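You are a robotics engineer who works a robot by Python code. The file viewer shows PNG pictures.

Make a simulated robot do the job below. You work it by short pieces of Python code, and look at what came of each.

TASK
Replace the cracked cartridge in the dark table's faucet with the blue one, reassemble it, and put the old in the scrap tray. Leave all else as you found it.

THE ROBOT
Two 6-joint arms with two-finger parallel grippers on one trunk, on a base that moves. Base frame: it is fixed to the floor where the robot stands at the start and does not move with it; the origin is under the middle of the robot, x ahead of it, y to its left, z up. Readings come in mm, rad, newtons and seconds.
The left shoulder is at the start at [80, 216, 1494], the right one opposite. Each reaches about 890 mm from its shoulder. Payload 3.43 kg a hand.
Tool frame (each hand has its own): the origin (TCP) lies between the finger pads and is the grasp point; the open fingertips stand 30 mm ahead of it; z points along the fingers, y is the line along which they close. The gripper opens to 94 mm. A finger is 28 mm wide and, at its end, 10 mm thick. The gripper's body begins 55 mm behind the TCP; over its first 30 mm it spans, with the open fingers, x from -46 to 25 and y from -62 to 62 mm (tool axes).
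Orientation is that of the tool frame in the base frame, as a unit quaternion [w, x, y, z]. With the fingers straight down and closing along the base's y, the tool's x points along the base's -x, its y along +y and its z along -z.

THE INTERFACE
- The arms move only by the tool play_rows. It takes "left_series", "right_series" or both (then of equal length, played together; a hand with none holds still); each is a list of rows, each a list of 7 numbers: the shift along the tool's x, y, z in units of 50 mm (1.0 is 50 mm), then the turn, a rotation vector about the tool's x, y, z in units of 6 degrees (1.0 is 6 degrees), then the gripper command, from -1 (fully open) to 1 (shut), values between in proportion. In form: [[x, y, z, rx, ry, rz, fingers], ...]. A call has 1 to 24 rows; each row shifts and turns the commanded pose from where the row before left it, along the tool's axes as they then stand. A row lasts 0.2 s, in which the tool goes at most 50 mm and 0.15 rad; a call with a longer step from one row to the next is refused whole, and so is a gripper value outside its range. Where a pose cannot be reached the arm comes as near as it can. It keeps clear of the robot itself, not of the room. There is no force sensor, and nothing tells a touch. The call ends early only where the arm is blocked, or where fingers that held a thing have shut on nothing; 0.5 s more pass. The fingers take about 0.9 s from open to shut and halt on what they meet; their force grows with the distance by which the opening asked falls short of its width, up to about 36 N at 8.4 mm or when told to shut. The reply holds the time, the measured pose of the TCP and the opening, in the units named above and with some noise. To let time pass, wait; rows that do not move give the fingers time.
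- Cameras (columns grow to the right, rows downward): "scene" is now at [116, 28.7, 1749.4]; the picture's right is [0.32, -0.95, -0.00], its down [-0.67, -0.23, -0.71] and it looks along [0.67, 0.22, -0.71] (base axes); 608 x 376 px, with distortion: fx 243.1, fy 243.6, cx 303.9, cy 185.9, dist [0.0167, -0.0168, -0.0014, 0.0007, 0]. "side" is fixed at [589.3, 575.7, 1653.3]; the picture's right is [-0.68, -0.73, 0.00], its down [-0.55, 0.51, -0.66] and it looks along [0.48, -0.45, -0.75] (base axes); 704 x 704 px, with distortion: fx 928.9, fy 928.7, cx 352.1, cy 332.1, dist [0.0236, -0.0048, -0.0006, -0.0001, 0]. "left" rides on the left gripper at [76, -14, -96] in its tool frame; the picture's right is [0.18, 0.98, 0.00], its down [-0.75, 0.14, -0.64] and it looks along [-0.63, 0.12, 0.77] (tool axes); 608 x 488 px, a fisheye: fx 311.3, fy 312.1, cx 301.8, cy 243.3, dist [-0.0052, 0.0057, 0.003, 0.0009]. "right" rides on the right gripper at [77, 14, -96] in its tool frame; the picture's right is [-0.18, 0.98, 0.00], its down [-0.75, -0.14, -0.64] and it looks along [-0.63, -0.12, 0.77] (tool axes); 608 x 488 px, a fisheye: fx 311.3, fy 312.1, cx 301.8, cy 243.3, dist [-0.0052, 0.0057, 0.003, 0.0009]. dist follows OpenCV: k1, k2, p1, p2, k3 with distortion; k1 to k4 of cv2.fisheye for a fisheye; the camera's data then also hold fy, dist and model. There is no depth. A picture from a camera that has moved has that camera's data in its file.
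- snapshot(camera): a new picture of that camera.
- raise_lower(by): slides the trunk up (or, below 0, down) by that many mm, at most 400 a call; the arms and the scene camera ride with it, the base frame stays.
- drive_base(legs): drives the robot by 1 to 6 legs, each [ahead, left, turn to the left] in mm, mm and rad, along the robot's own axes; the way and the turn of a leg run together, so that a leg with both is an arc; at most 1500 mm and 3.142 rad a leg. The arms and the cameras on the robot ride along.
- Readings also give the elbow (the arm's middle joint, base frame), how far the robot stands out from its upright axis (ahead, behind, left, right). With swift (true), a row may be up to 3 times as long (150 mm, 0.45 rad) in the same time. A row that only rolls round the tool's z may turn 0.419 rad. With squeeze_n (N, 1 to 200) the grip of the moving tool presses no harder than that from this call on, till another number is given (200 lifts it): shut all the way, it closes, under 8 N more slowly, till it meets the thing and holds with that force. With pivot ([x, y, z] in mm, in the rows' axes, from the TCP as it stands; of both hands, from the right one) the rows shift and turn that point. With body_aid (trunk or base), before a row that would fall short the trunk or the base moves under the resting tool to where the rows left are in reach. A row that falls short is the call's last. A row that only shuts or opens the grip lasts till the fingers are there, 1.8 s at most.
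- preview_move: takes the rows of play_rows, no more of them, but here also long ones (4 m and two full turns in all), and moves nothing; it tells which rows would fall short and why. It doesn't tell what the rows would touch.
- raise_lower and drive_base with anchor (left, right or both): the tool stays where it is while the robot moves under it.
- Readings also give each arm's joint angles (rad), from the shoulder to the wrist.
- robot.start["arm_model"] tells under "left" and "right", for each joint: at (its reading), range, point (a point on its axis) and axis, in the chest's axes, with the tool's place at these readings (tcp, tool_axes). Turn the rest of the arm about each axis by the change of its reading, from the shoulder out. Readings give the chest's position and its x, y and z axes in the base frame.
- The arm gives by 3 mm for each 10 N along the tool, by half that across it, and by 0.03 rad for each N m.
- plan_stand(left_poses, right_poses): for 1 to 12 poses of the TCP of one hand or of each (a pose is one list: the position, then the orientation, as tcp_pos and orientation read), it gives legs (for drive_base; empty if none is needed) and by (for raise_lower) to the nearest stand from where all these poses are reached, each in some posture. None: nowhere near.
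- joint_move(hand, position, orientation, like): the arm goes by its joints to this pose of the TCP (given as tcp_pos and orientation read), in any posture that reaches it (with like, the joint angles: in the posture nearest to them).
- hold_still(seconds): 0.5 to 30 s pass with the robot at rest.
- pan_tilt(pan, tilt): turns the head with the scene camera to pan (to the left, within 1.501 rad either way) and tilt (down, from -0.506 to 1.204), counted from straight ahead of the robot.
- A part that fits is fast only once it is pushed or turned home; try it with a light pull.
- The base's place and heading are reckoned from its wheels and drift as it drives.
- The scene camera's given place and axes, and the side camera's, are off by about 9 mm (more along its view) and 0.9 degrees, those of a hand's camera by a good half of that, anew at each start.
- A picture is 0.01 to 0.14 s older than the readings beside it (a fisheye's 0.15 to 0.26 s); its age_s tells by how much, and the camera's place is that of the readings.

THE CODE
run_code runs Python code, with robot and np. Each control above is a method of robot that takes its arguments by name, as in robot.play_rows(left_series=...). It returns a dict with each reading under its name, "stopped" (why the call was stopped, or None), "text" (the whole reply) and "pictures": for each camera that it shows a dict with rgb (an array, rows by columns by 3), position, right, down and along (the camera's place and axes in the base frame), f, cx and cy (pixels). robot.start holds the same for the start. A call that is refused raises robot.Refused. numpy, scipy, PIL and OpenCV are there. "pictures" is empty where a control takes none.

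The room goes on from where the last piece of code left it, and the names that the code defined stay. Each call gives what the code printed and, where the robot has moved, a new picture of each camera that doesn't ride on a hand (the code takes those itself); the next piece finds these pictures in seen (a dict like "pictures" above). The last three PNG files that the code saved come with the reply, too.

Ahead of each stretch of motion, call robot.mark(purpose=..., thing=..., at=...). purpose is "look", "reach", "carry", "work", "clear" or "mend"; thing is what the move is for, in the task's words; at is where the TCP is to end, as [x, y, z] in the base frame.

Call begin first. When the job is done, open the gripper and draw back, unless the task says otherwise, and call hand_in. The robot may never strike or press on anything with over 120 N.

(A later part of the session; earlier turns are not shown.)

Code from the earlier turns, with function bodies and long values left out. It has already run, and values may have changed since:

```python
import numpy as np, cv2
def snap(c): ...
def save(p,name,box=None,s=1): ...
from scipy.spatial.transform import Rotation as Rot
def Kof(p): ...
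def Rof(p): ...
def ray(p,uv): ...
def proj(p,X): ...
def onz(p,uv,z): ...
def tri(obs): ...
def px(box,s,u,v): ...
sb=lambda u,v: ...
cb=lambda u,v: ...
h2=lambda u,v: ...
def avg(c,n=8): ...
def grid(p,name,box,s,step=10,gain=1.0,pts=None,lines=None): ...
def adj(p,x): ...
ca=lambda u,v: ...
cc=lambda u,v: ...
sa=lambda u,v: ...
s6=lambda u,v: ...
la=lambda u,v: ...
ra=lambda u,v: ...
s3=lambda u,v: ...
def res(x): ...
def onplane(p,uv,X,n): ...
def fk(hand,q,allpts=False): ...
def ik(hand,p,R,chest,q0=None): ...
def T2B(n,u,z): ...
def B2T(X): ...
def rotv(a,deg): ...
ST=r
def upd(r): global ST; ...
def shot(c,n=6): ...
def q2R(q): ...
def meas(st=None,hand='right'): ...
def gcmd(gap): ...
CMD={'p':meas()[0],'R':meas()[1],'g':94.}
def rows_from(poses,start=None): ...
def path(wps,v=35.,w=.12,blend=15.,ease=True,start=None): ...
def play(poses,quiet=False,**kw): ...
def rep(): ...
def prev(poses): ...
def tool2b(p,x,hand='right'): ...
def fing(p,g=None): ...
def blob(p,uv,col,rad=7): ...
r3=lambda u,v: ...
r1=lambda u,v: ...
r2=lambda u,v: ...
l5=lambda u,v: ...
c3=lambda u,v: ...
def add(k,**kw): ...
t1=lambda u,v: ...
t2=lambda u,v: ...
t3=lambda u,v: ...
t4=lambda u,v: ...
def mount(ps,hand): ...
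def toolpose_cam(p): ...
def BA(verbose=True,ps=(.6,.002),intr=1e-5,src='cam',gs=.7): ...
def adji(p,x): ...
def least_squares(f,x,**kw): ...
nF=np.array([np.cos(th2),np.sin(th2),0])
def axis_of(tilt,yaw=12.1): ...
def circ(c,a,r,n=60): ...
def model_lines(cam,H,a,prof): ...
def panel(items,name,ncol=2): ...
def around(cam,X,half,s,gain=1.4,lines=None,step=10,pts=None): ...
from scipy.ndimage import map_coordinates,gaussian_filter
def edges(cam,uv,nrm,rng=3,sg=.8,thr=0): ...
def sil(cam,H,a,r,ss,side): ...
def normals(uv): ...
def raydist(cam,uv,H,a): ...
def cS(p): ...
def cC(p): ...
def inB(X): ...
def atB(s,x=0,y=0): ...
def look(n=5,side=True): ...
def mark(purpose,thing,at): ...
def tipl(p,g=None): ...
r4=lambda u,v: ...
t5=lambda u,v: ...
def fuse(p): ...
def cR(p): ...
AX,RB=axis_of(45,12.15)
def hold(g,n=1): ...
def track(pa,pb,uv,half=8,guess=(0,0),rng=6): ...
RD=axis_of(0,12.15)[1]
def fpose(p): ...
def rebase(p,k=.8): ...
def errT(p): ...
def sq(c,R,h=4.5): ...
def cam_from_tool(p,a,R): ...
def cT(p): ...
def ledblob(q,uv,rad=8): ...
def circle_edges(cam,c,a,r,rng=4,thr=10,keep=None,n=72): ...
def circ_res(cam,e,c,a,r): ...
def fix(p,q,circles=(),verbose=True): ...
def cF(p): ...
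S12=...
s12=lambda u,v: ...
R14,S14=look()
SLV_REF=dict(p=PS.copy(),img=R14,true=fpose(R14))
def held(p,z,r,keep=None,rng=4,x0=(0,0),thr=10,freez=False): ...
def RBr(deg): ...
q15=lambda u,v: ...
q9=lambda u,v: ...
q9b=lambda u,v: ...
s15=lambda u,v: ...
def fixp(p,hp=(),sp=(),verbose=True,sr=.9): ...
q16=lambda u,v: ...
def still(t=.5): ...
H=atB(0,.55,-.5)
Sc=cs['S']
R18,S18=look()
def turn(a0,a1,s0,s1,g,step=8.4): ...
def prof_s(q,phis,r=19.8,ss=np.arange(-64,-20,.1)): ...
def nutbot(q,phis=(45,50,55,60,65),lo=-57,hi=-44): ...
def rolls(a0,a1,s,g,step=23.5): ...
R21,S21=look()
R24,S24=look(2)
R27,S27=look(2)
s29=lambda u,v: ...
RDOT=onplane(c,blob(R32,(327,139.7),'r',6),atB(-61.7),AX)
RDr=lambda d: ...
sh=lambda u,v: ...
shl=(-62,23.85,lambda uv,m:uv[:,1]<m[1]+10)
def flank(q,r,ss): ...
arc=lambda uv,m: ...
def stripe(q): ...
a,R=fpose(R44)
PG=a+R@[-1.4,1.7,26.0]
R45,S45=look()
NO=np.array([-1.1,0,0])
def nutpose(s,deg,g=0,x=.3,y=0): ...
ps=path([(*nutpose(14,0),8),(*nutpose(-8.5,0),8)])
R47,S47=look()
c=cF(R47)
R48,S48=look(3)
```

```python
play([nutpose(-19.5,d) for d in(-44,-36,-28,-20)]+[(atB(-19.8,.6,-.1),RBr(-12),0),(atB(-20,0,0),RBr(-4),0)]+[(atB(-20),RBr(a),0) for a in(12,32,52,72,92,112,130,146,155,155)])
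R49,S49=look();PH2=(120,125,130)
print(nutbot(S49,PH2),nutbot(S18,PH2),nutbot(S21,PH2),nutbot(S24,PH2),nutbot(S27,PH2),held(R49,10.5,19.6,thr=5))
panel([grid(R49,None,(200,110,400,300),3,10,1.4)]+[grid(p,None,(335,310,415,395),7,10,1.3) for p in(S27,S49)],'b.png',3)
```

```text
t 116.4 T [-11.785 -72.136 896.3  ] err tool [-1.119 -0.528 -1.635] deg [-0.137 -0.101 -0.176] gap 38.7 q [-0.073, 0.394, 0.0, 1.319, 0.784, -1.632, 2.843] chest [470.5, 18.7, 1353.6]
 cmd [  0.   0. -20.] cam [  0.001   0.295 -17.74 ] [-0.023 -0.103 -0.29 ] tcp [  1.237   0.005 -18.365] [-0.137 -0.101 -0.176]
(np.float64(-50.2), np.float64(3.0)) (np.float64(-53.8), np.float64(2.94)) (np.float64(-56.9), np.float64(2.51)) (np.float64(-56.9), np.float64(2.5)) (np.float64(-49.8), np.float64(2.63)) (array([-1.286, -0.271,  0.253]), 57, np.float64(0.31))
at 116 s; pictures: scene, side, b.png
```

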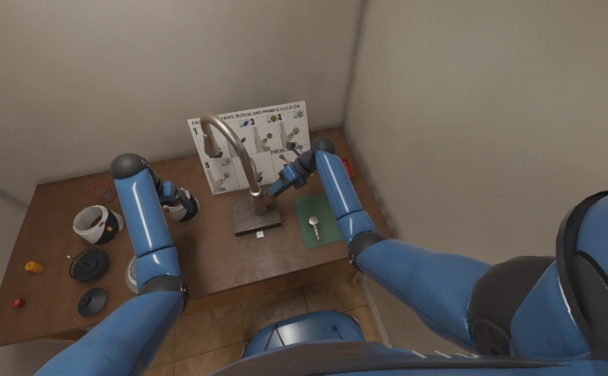

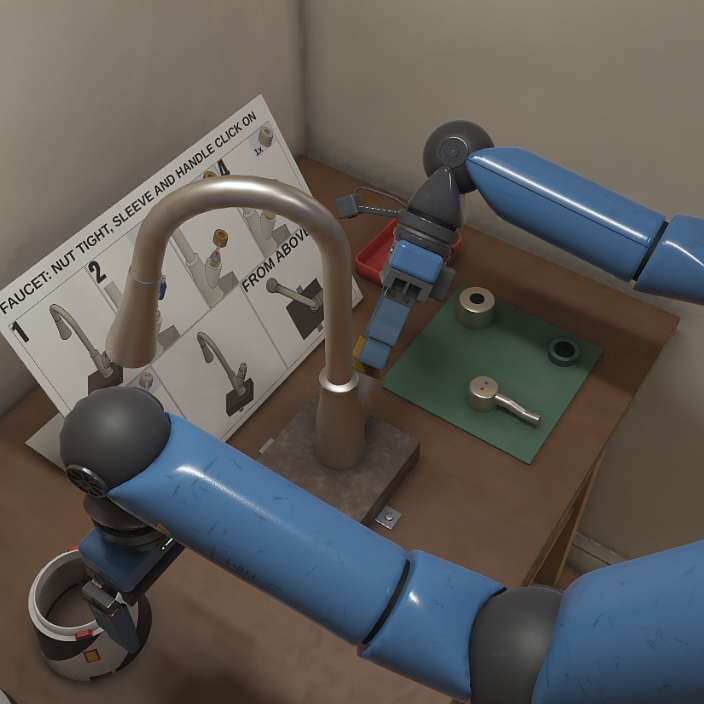

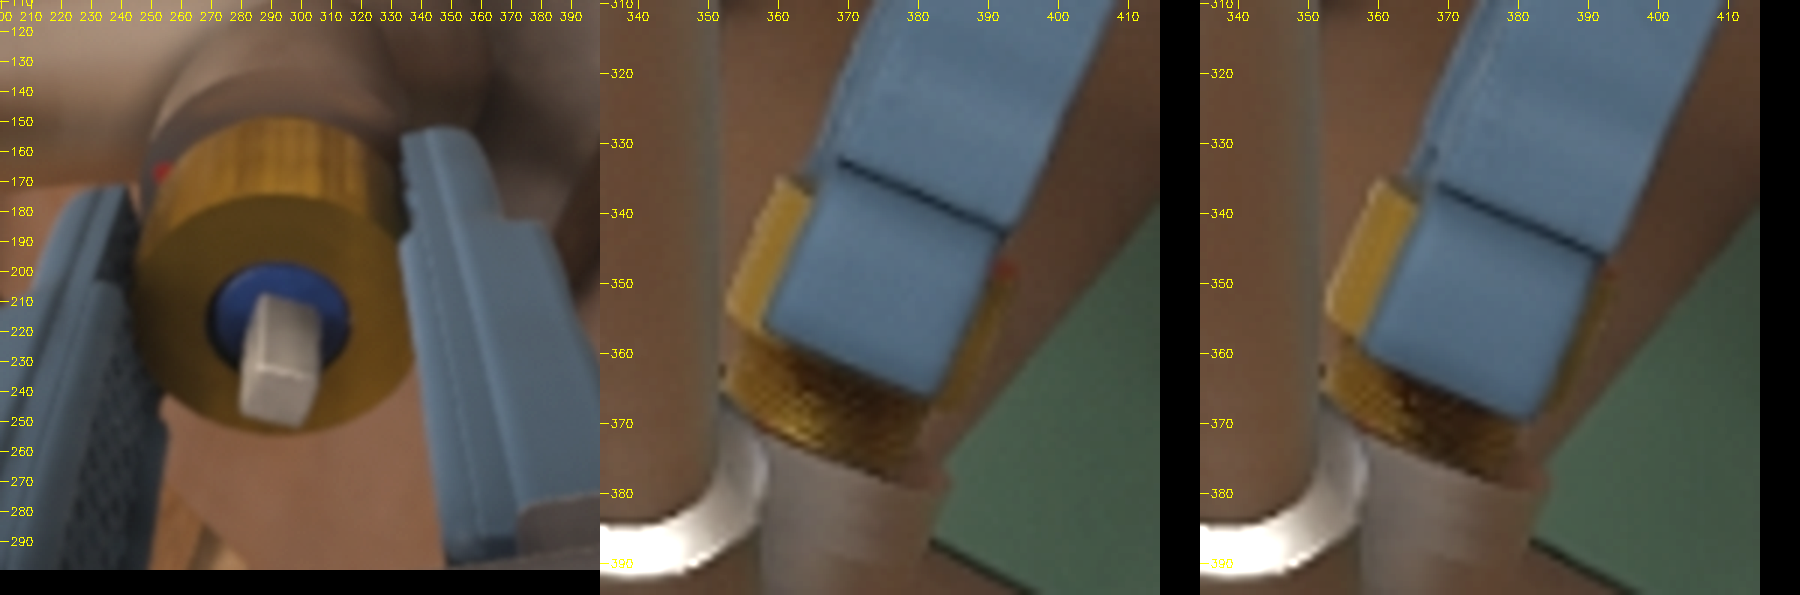

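```python
def stroke(s0,s1,a0=-175,a1=155,cur=155):
    play([(atB(s0),RBr(cur),0),(atB(s0),RBr(cur),51)]+rolls(cur,a0,s0,51)+[(atB(s0),RBr(a0),0)],quiet=True)
    p,q=look(3);print('gripped',ST['right_finger_gap'],nutbot(q),held(p,12,19.6,thr=5))
    play([(atB(s1),RBr(a0+8),0)]+rolls(a0+8,a1,s1,0,21)+[(atB(s1),RBr(a1),0)])
    return look(4)
R50,S50=stroke(-17,-18.6);print(nutbot(S50,PH2,lo=-55.5))
if nutbot(S50,PH2,lo=-55.5)[0]<-51:
    R51,S51=stroke(-18.3,-19.8);print(nutbot(S51,PH2,lo=-55.5))
else: R51,S51=R50,S50
panel([grid(R51,None,(200,110,400,300),3,10,1.4)]+[grid(p,None,(335,310,415,395),7,10,1.3) for p in(S18,S51)],'b.png',3)
```

```text
cmd [ -0.   0. -17.] cam [  0.252  -0.309 -18.19 ] [-0.049 -0.14   0.149] tcp [  0.727  -0.212 -18.572] [-0.178 -0.076  0.12 ]
gripped 38.7 (np.float64(-50.5), np.float64(2.87)) (array([-1.366, -0.617, -0.806]), 29, np.float64(0.5))
t 126.0 T [ -9.615 -71.063 895.9  ] err tool [ 1.05  -0.036  0.802] deg [-0.046  0.02   0.029] gap 38.7 q [-0.075, 0.394, 0.0, 1.316, 0.785, -1.628, 2.848] chest [470.0, 18.7, 1353.6]
 cmd [  0.   -0.  -18.6] cam [  0.029   0.809 -19.113] [ 0.018 -0.074  0.092] tcp [ -0.936   0.477 -19.402] [-0.046  0.02   0.029]
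(np.float64(-51.6), np.float64(2.97))
 cmd [  0.    0.  -18.3] cam [  1.259  -0.585 -19.869] [ 0.154  0.053 -0.231] tcp [ -0.733   0.004 -19.213] [ 0.05   0.055 -0.197]
gripped 38.7 (np.float64(-52.0), np.float64(3.26)) (array([-1.517, -0.636, -0.418]), 30, np.float64(0.38))
t 135.2 T [-10.658 -69.717 894.6  ] err tool [ 0.122 -0.507  1.476] deg [0.049 0.097 0.134] gap 38.7 q [-0.075, 0.393, 0.0, 1.318, 0.785, -1.627, 2.848] chest [470.6, 18.6, 1353.9]
 cmd [ -0.   -0.  -19.8] cam [  0.6    -1.675 -19.43 ] [ 0.095 -0.025  0.139] tcp [  0.103   0.511 -21.276] [0.049 0.097 0.134]
(np.float64(-53.2), np.float64(1.94))
at 135 s; pictures: scene, side, b.png
```

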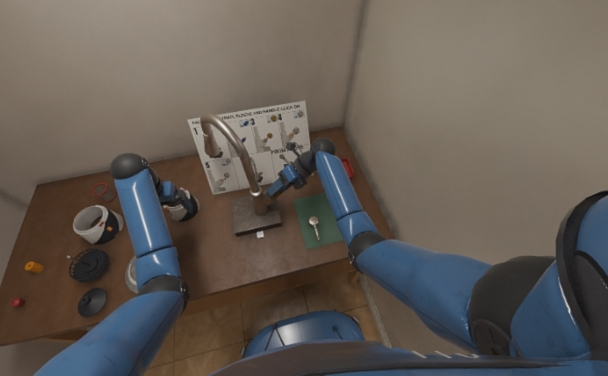

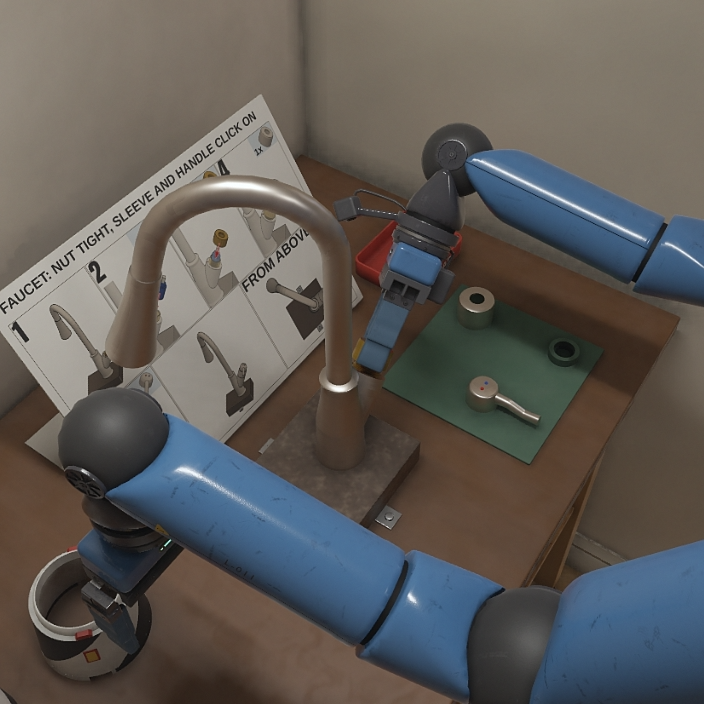

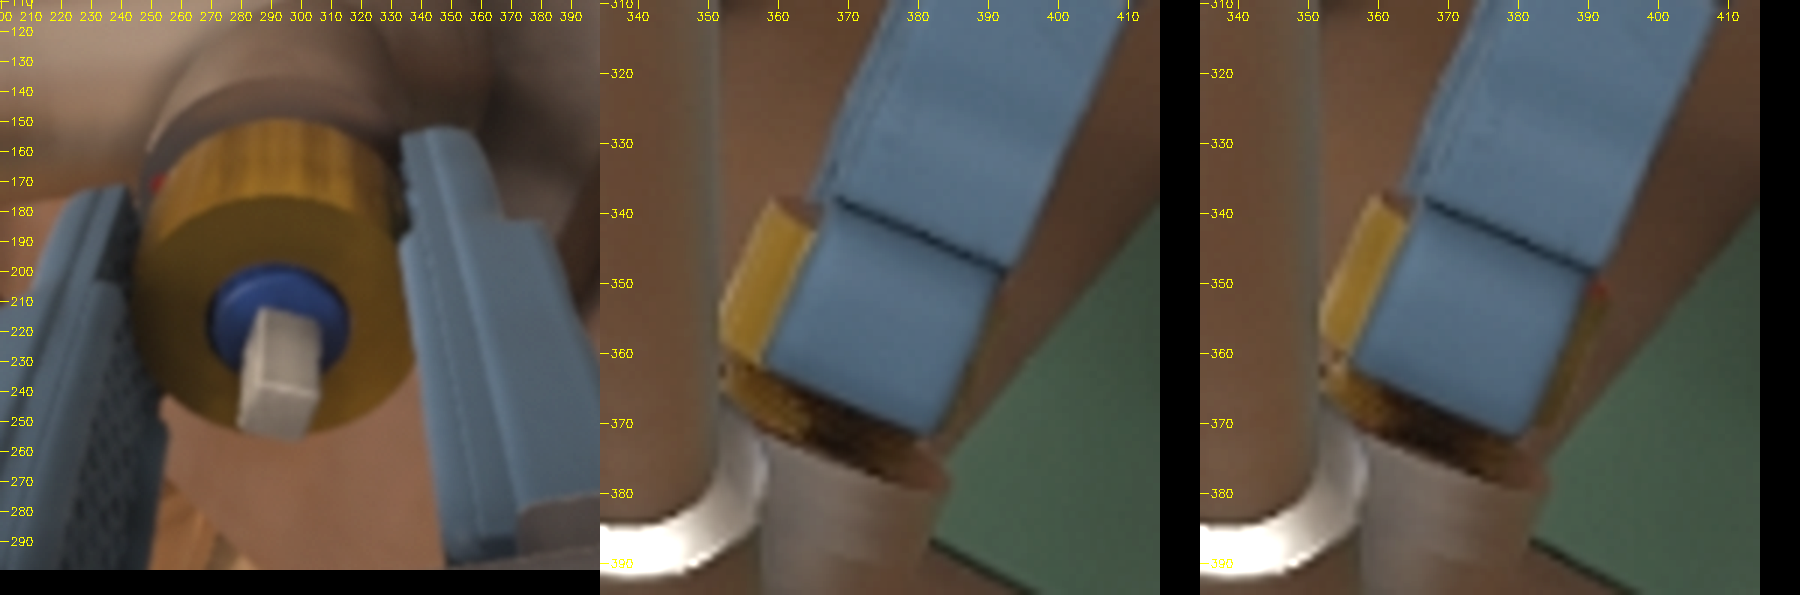

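```python
def lag():
    return np.degrees(Rot.from_matrix(CMD['R'].T@meas()[1]).as_rotvec()[2])
def knurl(p,z=(15,18,21,24)):
    c=cT(p);ph=np.radians(np.arange(-40,60,.5));img=p['rgb'].astype(float)[...,:2].sum(2);out=[]
    for zz in z:
        uv=proj(c,np.c_[-1+19.7*np.cos(ph),19.7*np.sin(ph),np.full(len(ph),zz)]);out.append(map_coordinates(img,[uv[:,1],uv[:,0]],order=3))
    return np.mean(out,0)
R52,S52=stroke(-19.3,-20.5,a1=-15);print(nutbot(S52,(35,40,45)),nutbot(S12,(35,40,45)),lag())
seq=[(-15,R52,S52)];a_=-15
while abs(lag())<.8 and a_<150:
    a_+=20
    play([(atB(-20.5),RBr(a_-10),0),(atB(-20.5),RBr(a_),0)],quiet=True)
    p,q=look(3);seq.append((a_,p,q));print(a_,lag(),nutbot(q),ST['right_finger_gap'])
panel([grid(p,None,(230,130,350,270),3.5,10,1.5) for _,p,_ in seq],'a.png',4)
panel([grid(q,None,(335,310,415,395),5,10,1.3) for _,_,q in seq],'b.png',4)
```

```text
cmd [ -0.    0.  -19.3] cam [  1.724   0.103 -20.698] [ 0.147 -0.152 -0.13 ] tcp [  0.299   0.258 -21.588] [-0.036 -0.12   0.002]
gripped 38.7 (np.float64(-53.4), np.float64(3.03)) (array([-2.465, -0.674,  0.627]), 56, np.float64(0.33))
t 143.3 T [-11.037 -68.614 894.4  ] err tool [0.165 1.235 1.697] deg [-0.061  0.049  0.006] gap 38.7 q [-0.077, 0.391, 0.0, 1.316, 0.785, -1.623, -0.122] chest [470.1, 18.4, 1353.9]
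 cmd [  0.    0.  -20.5] cam [  0.23    0.761 -21.332] [ 0.111  0.039 -0.037] tcp [  0.48    1.15  -22.197] [-0.061  0.049  0.006]
(np.float64(-55.5), np.float64(3.75)) (np.float64(-54.0), np.float64(4.6)) 0.006078282388137545
 cmd [  0.    0.  -20.5] cam [  1.278  -0.183 -19.557] [ 0.104  0.042 -0.114] tcp [  0.459   1.219 -22.267] [ 0.049  0.206 -0.21 ]
5 -0.20980403613552204 (np.float64(-54.0), np.float64(2.92)) 38.7
 cmd [  0.    0.  -20.5] cam [  0.109   0.041 -21.637] [ 0.091  0.032 -0.131] tcp [  0.437   1.289 -22.336] [ 0.11   0.102 -0.236]
25 -0.23555782562725866 (np.float64(-54.0), np.float64(4.66)) 38.7
 cmd [  0.    0.  -20.5] cam [  0.743  -0.028 -22.461] [ 0.052  0.066 -0.065] tcp [  0.416   1.358 -22.405] [-0.068  0.138 -0.001]
45 -0.0012758445605042708 (np.float64(-54.1), np.float64(4.97)) 38.7
 cmd [  0.    0.  -20.5] cam [  0.103   0.948 -21.664] [ 0.089 -0.119 -0.947] tcp [  0.543   0.519 -22.414] [-0.022 -0.112 -1.024]
65 -1.0238956207978709 (np.float64(-54.1), np.float64(4.84)) 39.1
at 147 s; pictures: scene, side, a.png, b.png
```

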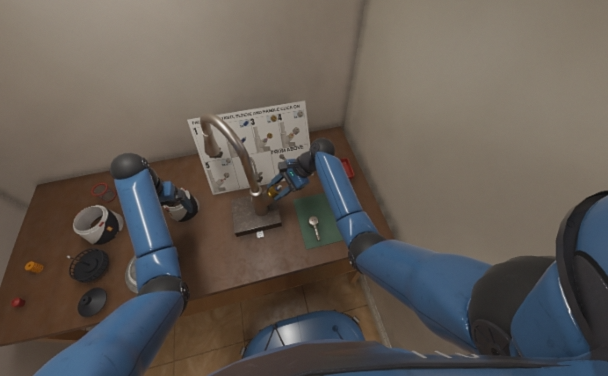

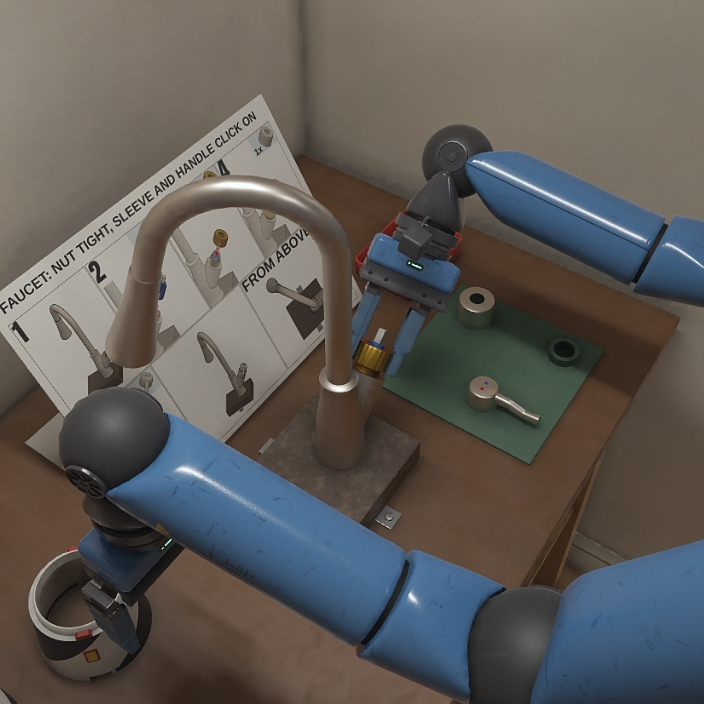

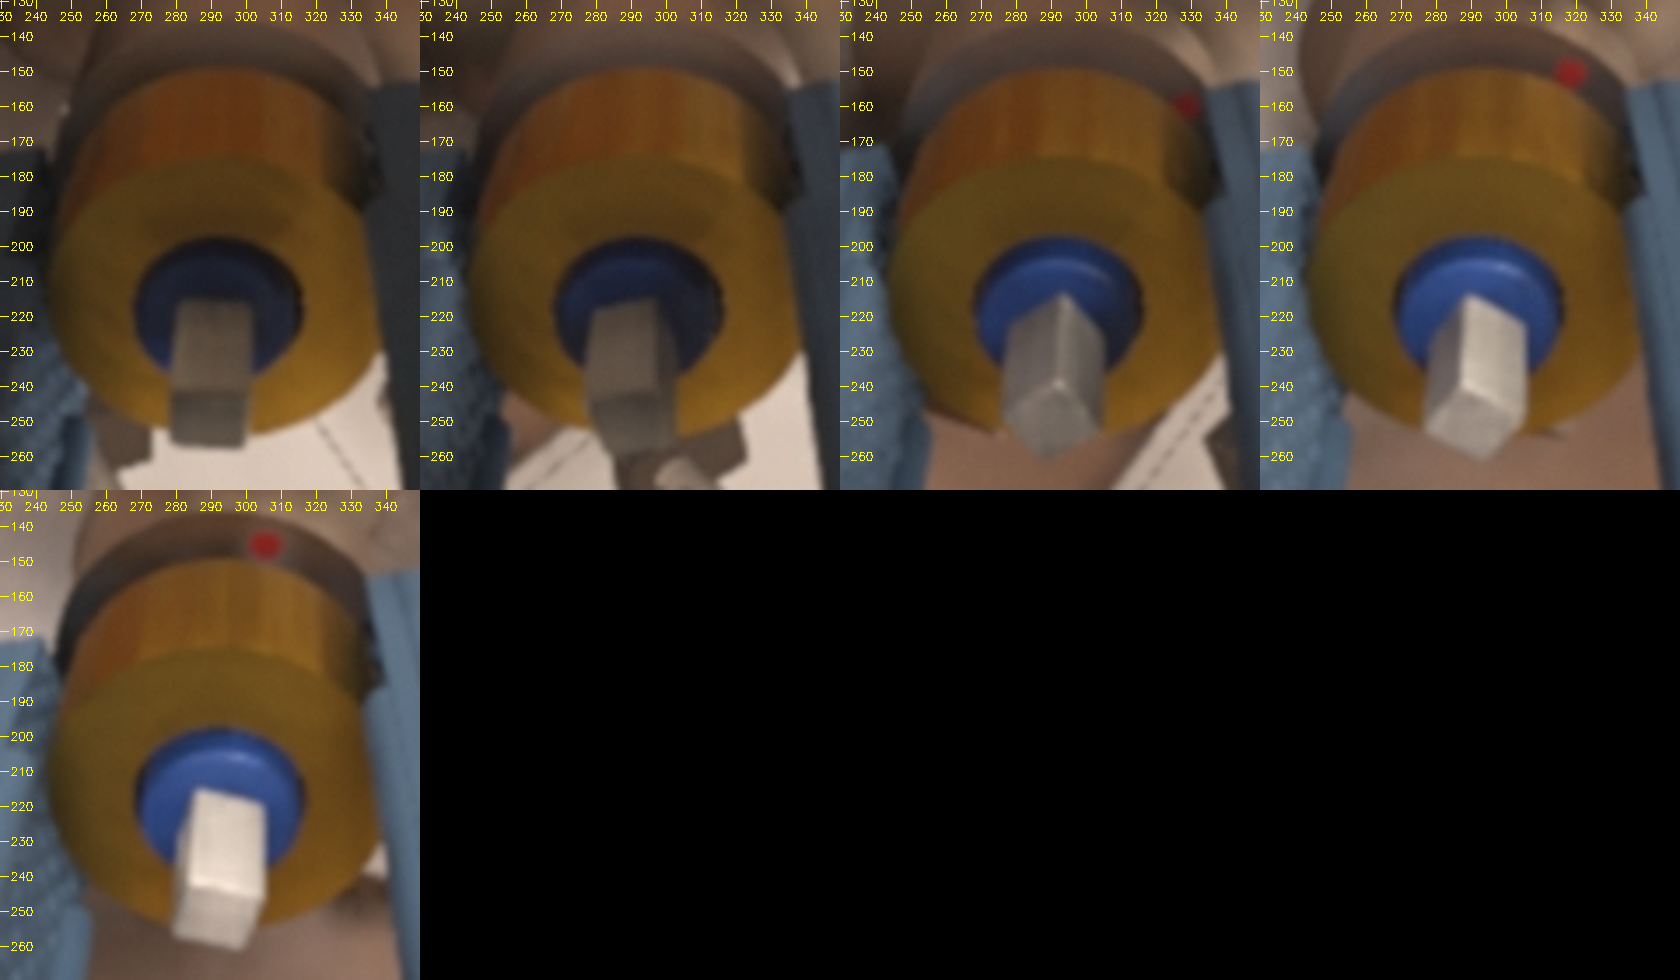

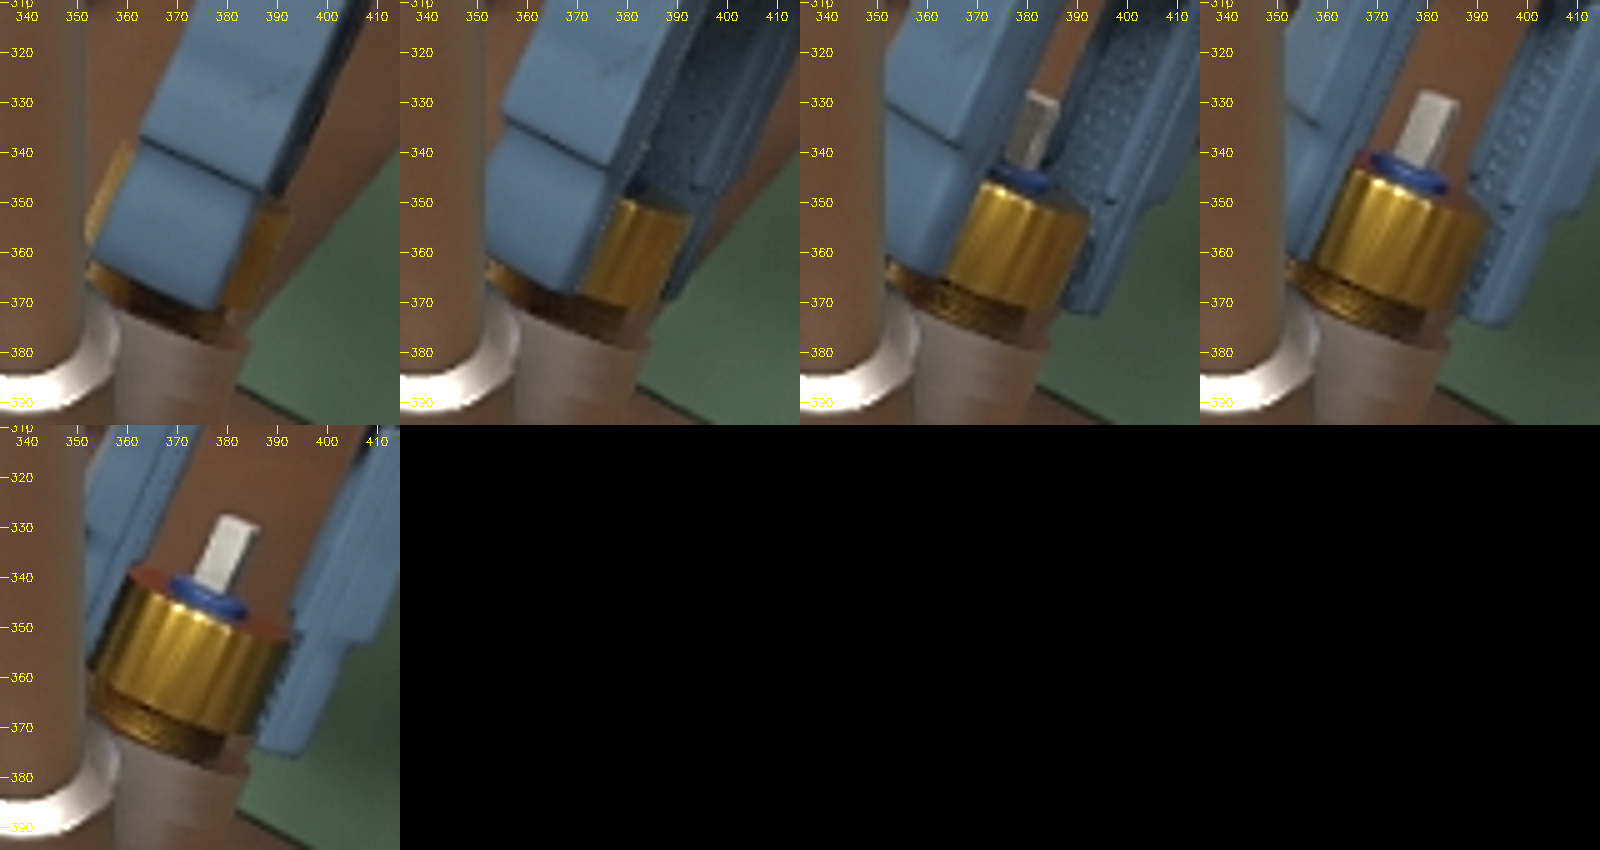

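```python
play([(atB(-20.8),RBr(72),0),(atB(-20.8),RBr(72),0)])
R53,S53=look(4);print(lag(),nutbot(S53))
def sk(q):
    ph=np.radians(np.arange(10,120,.5));img=q['rgb'].astype(float)[...,:2].sum(2);out=[]
    for s in np.arange(-51,-35,2):
        uv=proj(Sc,np.array([atB(s,19.8*np.cos(a),19.8*np.sin(a)) for a in ph]));out.append(map_coordinates(img,[uv[:,1],uv[:,0]],order=3))
    v=np.mean(out,0);return v-gaussian_filter(v,16)
def shift(a,b): 
    k=np.arange(-20,21);c=[np.corrcoef(a[25:-25],np.roll(b,-i)[25:-25])[0,1] for i in k];return k[np.argmax(c)]*.5,round(max(c),2)
print('side knurl shift',shift(sk(seq[-1][2]),sk(S53)),shift(sk(seq[-2][2]),sk(seq[-1][2])))
panel([grid(q,None,(345,320,405,385),10,10,1.3) for q in(S12,seq[-1][2],S53)],'b.png',3)
```

```text
t 147.7 T [-11.212 -68.475 894.1  ] err tool [ 1.188 -0.302  1.709] deg [-0.081  0.059 -1.415] gap 39.1 q [-0.079, 0.391, 0.0, 1.316, 0.785, -1.621, 1.374] chest [469.6, 20.4, 1353.9]
 cmd [  0.   -0.  -20.8] cam [  0.434   0.313 -20.635] [-0.02  -0.039 -1.401] tcp [  0.654   1.037 -22.509] [-0.081  0.059 -1.415]
-1.4150637036519036 (np.float64(-54.1), np.float64(5.06))
side knurl shift (np.float64(4.0), np.float64(0.94)) (np.float64(1.0), np.float64(0.78))
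at 148 s; pictures: scene, side, b.png
```

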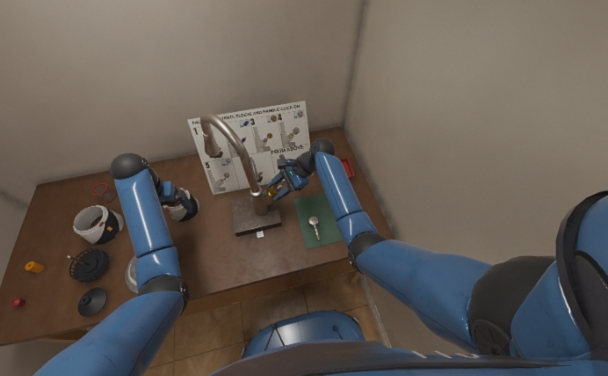

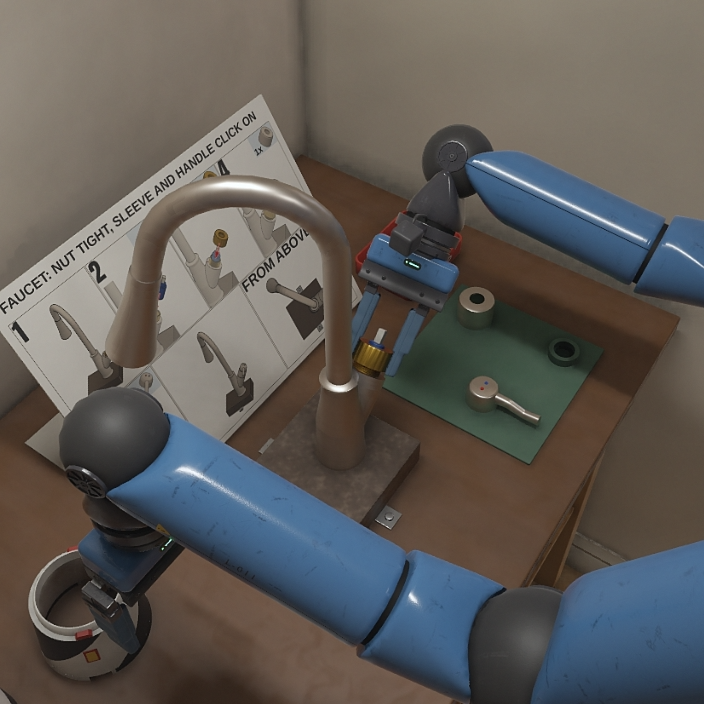

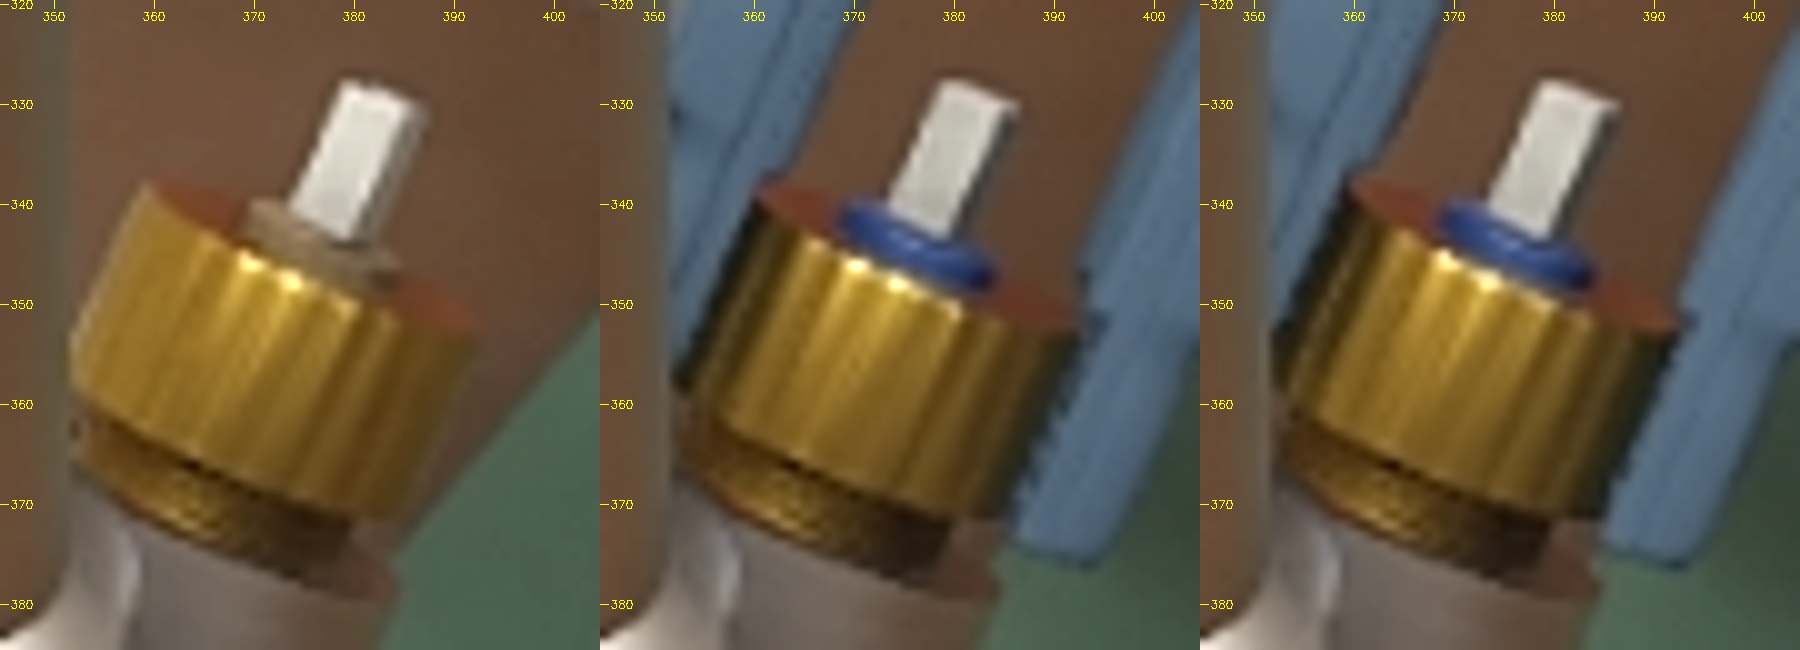

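```python
play([(atB(-20.8),RBr(80),0),(atB(-20.8),RBr(80),0)])
R54,S54=look(4);print(lag(),nutbot(S54))
print('side knurl shift',shift(sk(S53),sk(S54)),'vs original',shift(sk(S12),sk(S54)))
panel([grid(q,None,(345,320,405,385),10,10,1.3) for q in(S12,S53,S54)],'b.png',3)
```

```text
t 148.2 T [-11.541 -68.098 894.9  ] err tool [ 2.012 -0.642  1.41 ] deg [ 0.028  0.246 -1.06 ] gap 40.0 q [-0.079, 0.391, 0.0, 1.316, 0.789, -1.621, 1.518] chest [470.1, 20.6, 1353.0]
 cmd [  0.   -0.  -20.8] cam [ -0.409  -0.171 -22.237] [ 0.089  0.155 -1.125] tcp [  0.982   1.87  -22.21 ] [ 0.028  0.246 -1.06 ]
-1.0595379800605815 (np.float64(-54.1), np.float64(5.16))
side knurl shift (np.float64(0.0), np.float64(0.95)) vs original (np.float64(1.5), np.float64(0.89))
at 148 s; pictures: scene, side, b.png
```

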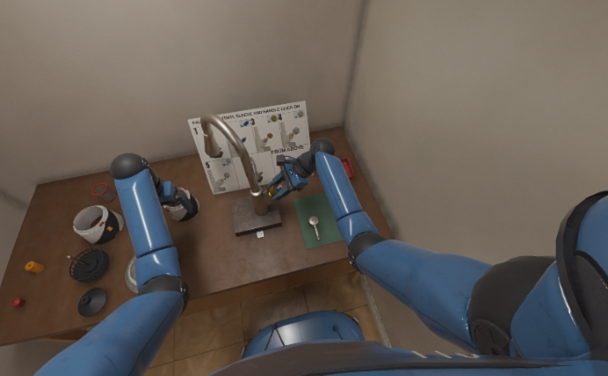

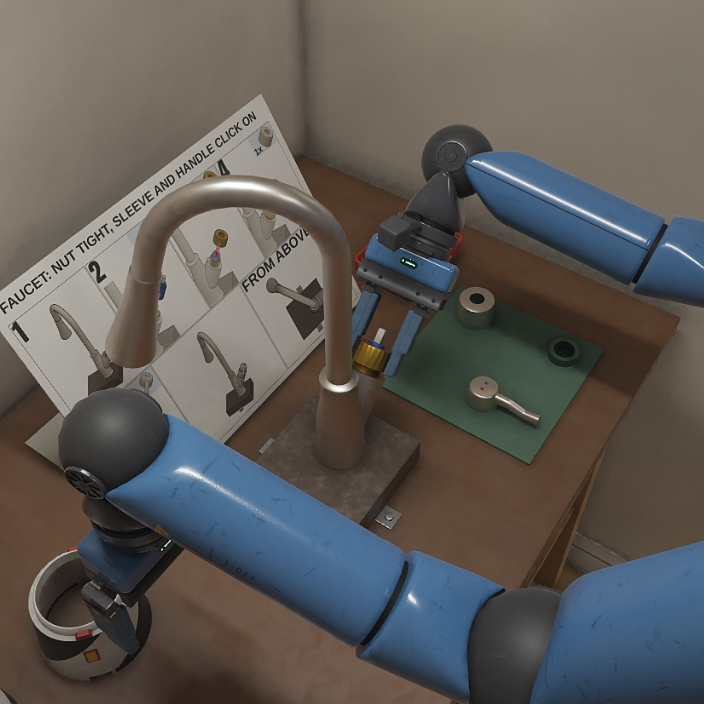

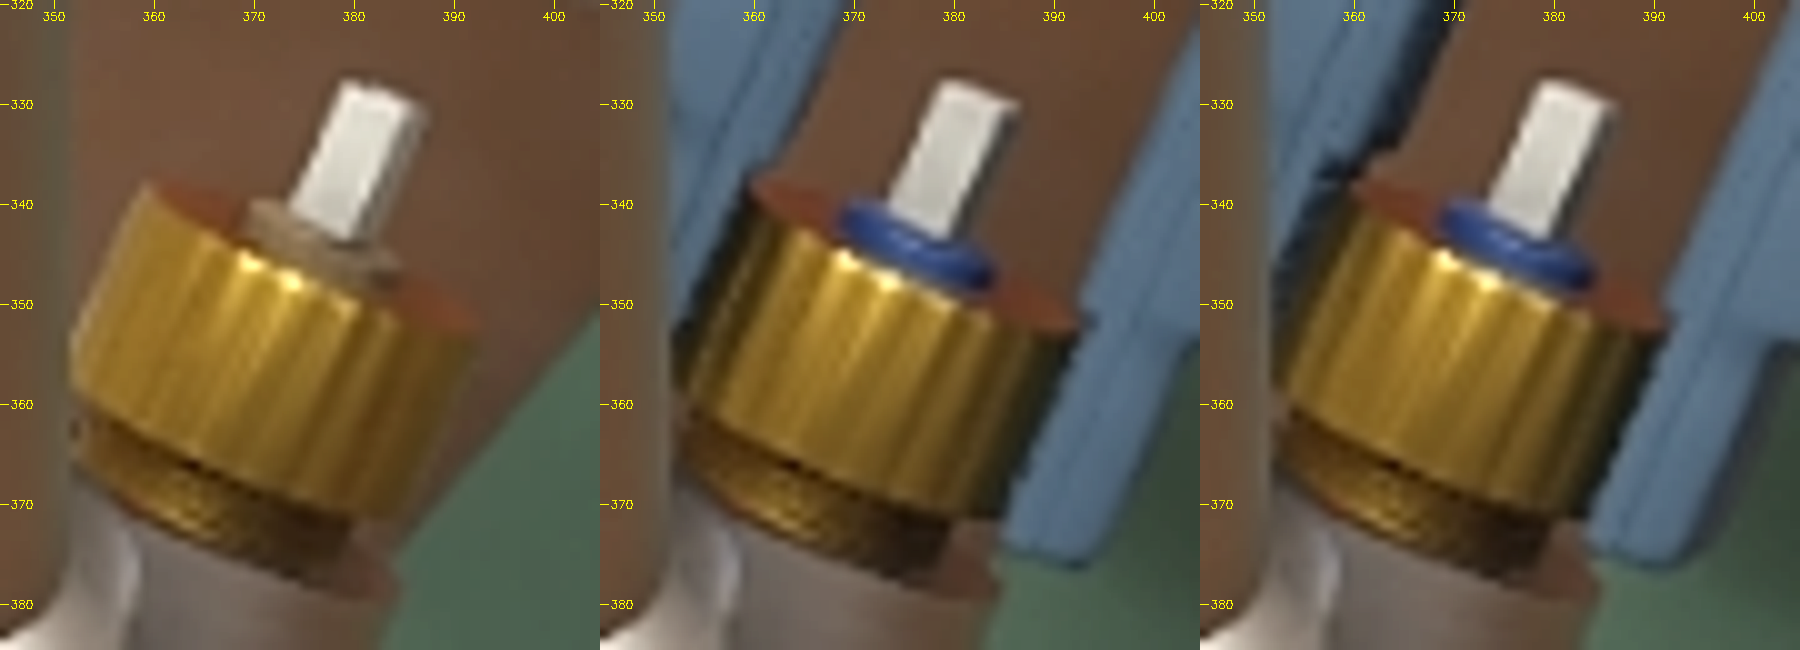

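```python
mark('clear','faucet nut',atB(35))
play([(atB(-20.8),RBr(80),54)],quiet=True)
PSt=SLV_REF['true'][0].copy()
ps=path([(atB(15),RBr(72),56,20),(atB(50),RBr(55),58),(T2B(-20,-225,895),rotv(nF,20)@RDr(22),62),(PSt+[0,0,62],RD,62),(PSt+[0,0,32],RD,62,22)],w=.14);prev(ps)
mark('reach','faucet sleeve',PSt)
play(ps+[ps[-1]])
R55,S55=look();a,R=fpose(R55);dz=a[2]-PSt[2];print(errT(R55),dz,R.T@(PSt-a),held(R14,6,9.7),held(R55,6+dz,9.7,rng=7,x0=(R.T@(PSt-a))[:2]),nutbot(S55))
panel([grid(q,None,(345,320,405,385),10,10,1.3) for q in(S12,S55)]+[grid(R55,None,(200,90,400,280),3,10,1.4)],'b.png',3)
```

```text
every row is in reach
t 152.4 T [ -24.919 -281.582  813.4  ] err tool [1.062 0.6   0.616] deg [ 0.     0.    -0.138] gap 60.9 q [0.063, 0.353, 0.0, 1.311, 0.002, -1.663, -0.08] chest [470.1, 20.4, 1353.0]
 cmd [  13.857 -206.679   71.951] cam [  14.219 -206.513   71.052] [-0.013  0.109 -0.244] tcp [  14.919 -206.69    71.092] [ 0.     0.    -0.138]
[-0.712  0.676 -0.567] 31.43319016461146 [-0.739 -0.682 31.432] (array([-0.603, -0.343,  0.06 ]), 72, np.float64(0.11)) (array([ 0.049, -0.683, -0.007]), 72, np.float64(0.09)) (np.float64(-54.1), np.float64(5.15))
at 152 s; pictures: scene, side, b.png
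```

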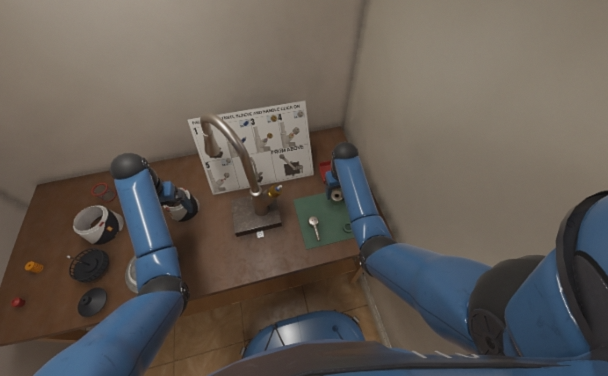

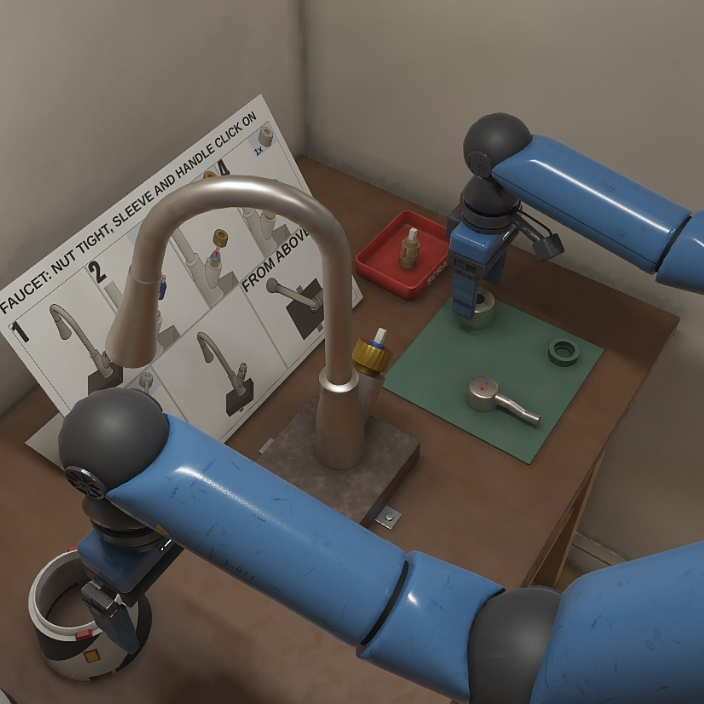

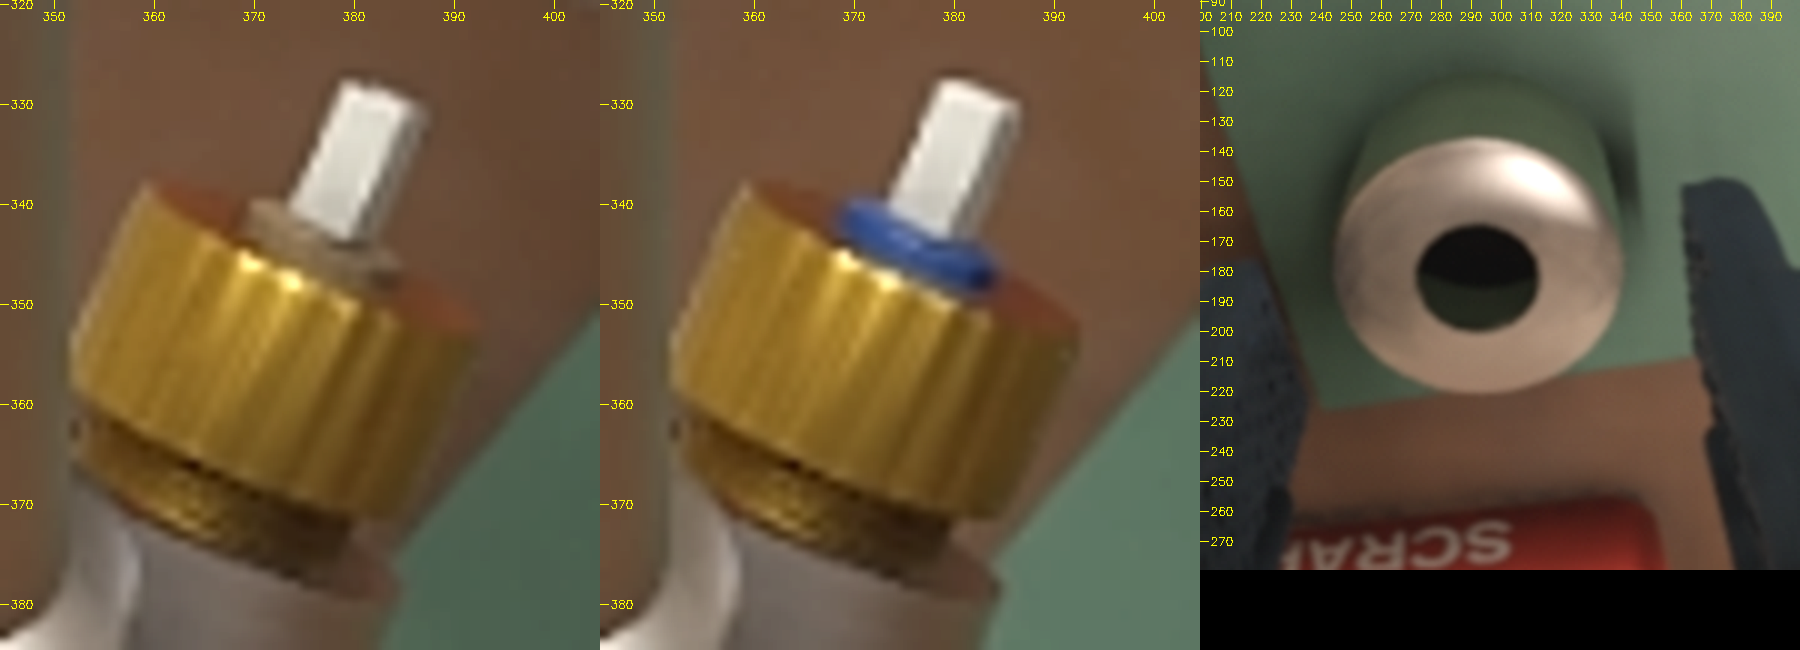

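```python
PG=CMD['p']+RD@[.1,-.4,30.5]
ps=path([(PG,RD,56,11)]);play(ps+[(PG,RD,0)])
R56,S56=look(3);print(errT(R56),fpose(R56)[0][2]-PSt[2],held(R56,7,9.7))
if 42<ST['right_finger_gap']<49:
    mark('carry','faucet sleeve',atB(-21))
    ps=path([(PG+[0,0,45],RD,0,28),(T2B(-18,-222,905),rotv(nF,20)@RD,0),(atB(62),RB,0),(atB(34),RB,0,14)])
    play(ps+[ps[-1]])
    R57,S57=look();fix(R57,S57,[(-62,23.85,lambda uv,m:uv[:,1]<m[1])]);print(held(R57,7,9.7))
    print('dot',blob(R57,proj(cF(R57),RDOT),'r',6)-proj(cF(R57),RDOT))
    panel([grid(R57,None,(220,80,380,270),4.4,10,1.4),grid(S57,None,(335,285,430,395),8,10,1.3,lines=[sil(Sc,H,AX,23.5,np.array([-80,20.]),sd) for sd in(1,-1)])],'b.png',2)
```

```text
t 154.7 T [ -24.243 -280.806  781.2  ] err tool [0.283 1.775 2.316] deg [-0.012  0.114 -0.138] gap 45.4 q [0.061, 0.363, 0.0, 1.194, 0.002, -1.559, -0.079] chest [469.9, 20.4, 1353.0]
 cmd [  13.957 -228.529   50.667] cam [  13.752 -228.769   47.85 ] [-0.161  0.19  -0.2  ] tcp [  14.241 -228.911   47.775] [-0.012  0.114 -0.138]
[-0.041  1.798 -2.239] -0.7389470979335329 (array([-0.458, -0.576,  0.307]), 72, np.float64(0.11))
t 157.4 T [ -10.875 -107.293  932.2  ] err tool [0.419 0.529 2.119] deg [-0.45   0.18  -0.099] gap 45.4 q [0.002, 0.401, 0.0, 1.417, 0.808, -1.758, 0.164] chest [470.1, 20.5, 1353.0]
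 cmd [ 0. -0. 34.] cam [-1.183  0.173 32.933] [-0.259  0.101 -0.174] tcp [ 0.419  0.529 31.881] [-0.45   0.18  -0.099]
fix [-0.46   0.536 32.938] rot [-0.384  0.074 -0.127] read [-0.382  0.351 32.407] dr [-0.381] side res [array([-0.43, -0.3 ]), array([0.13, 0.21])] n [9, 1, 4] rms 0.43
(array([-0.366, -0.611,  0.461]), 50, np.float64(0.17))
dot [ 1.095 -2.26 ]
at 157 s; pictures: scene, side, b.png
```

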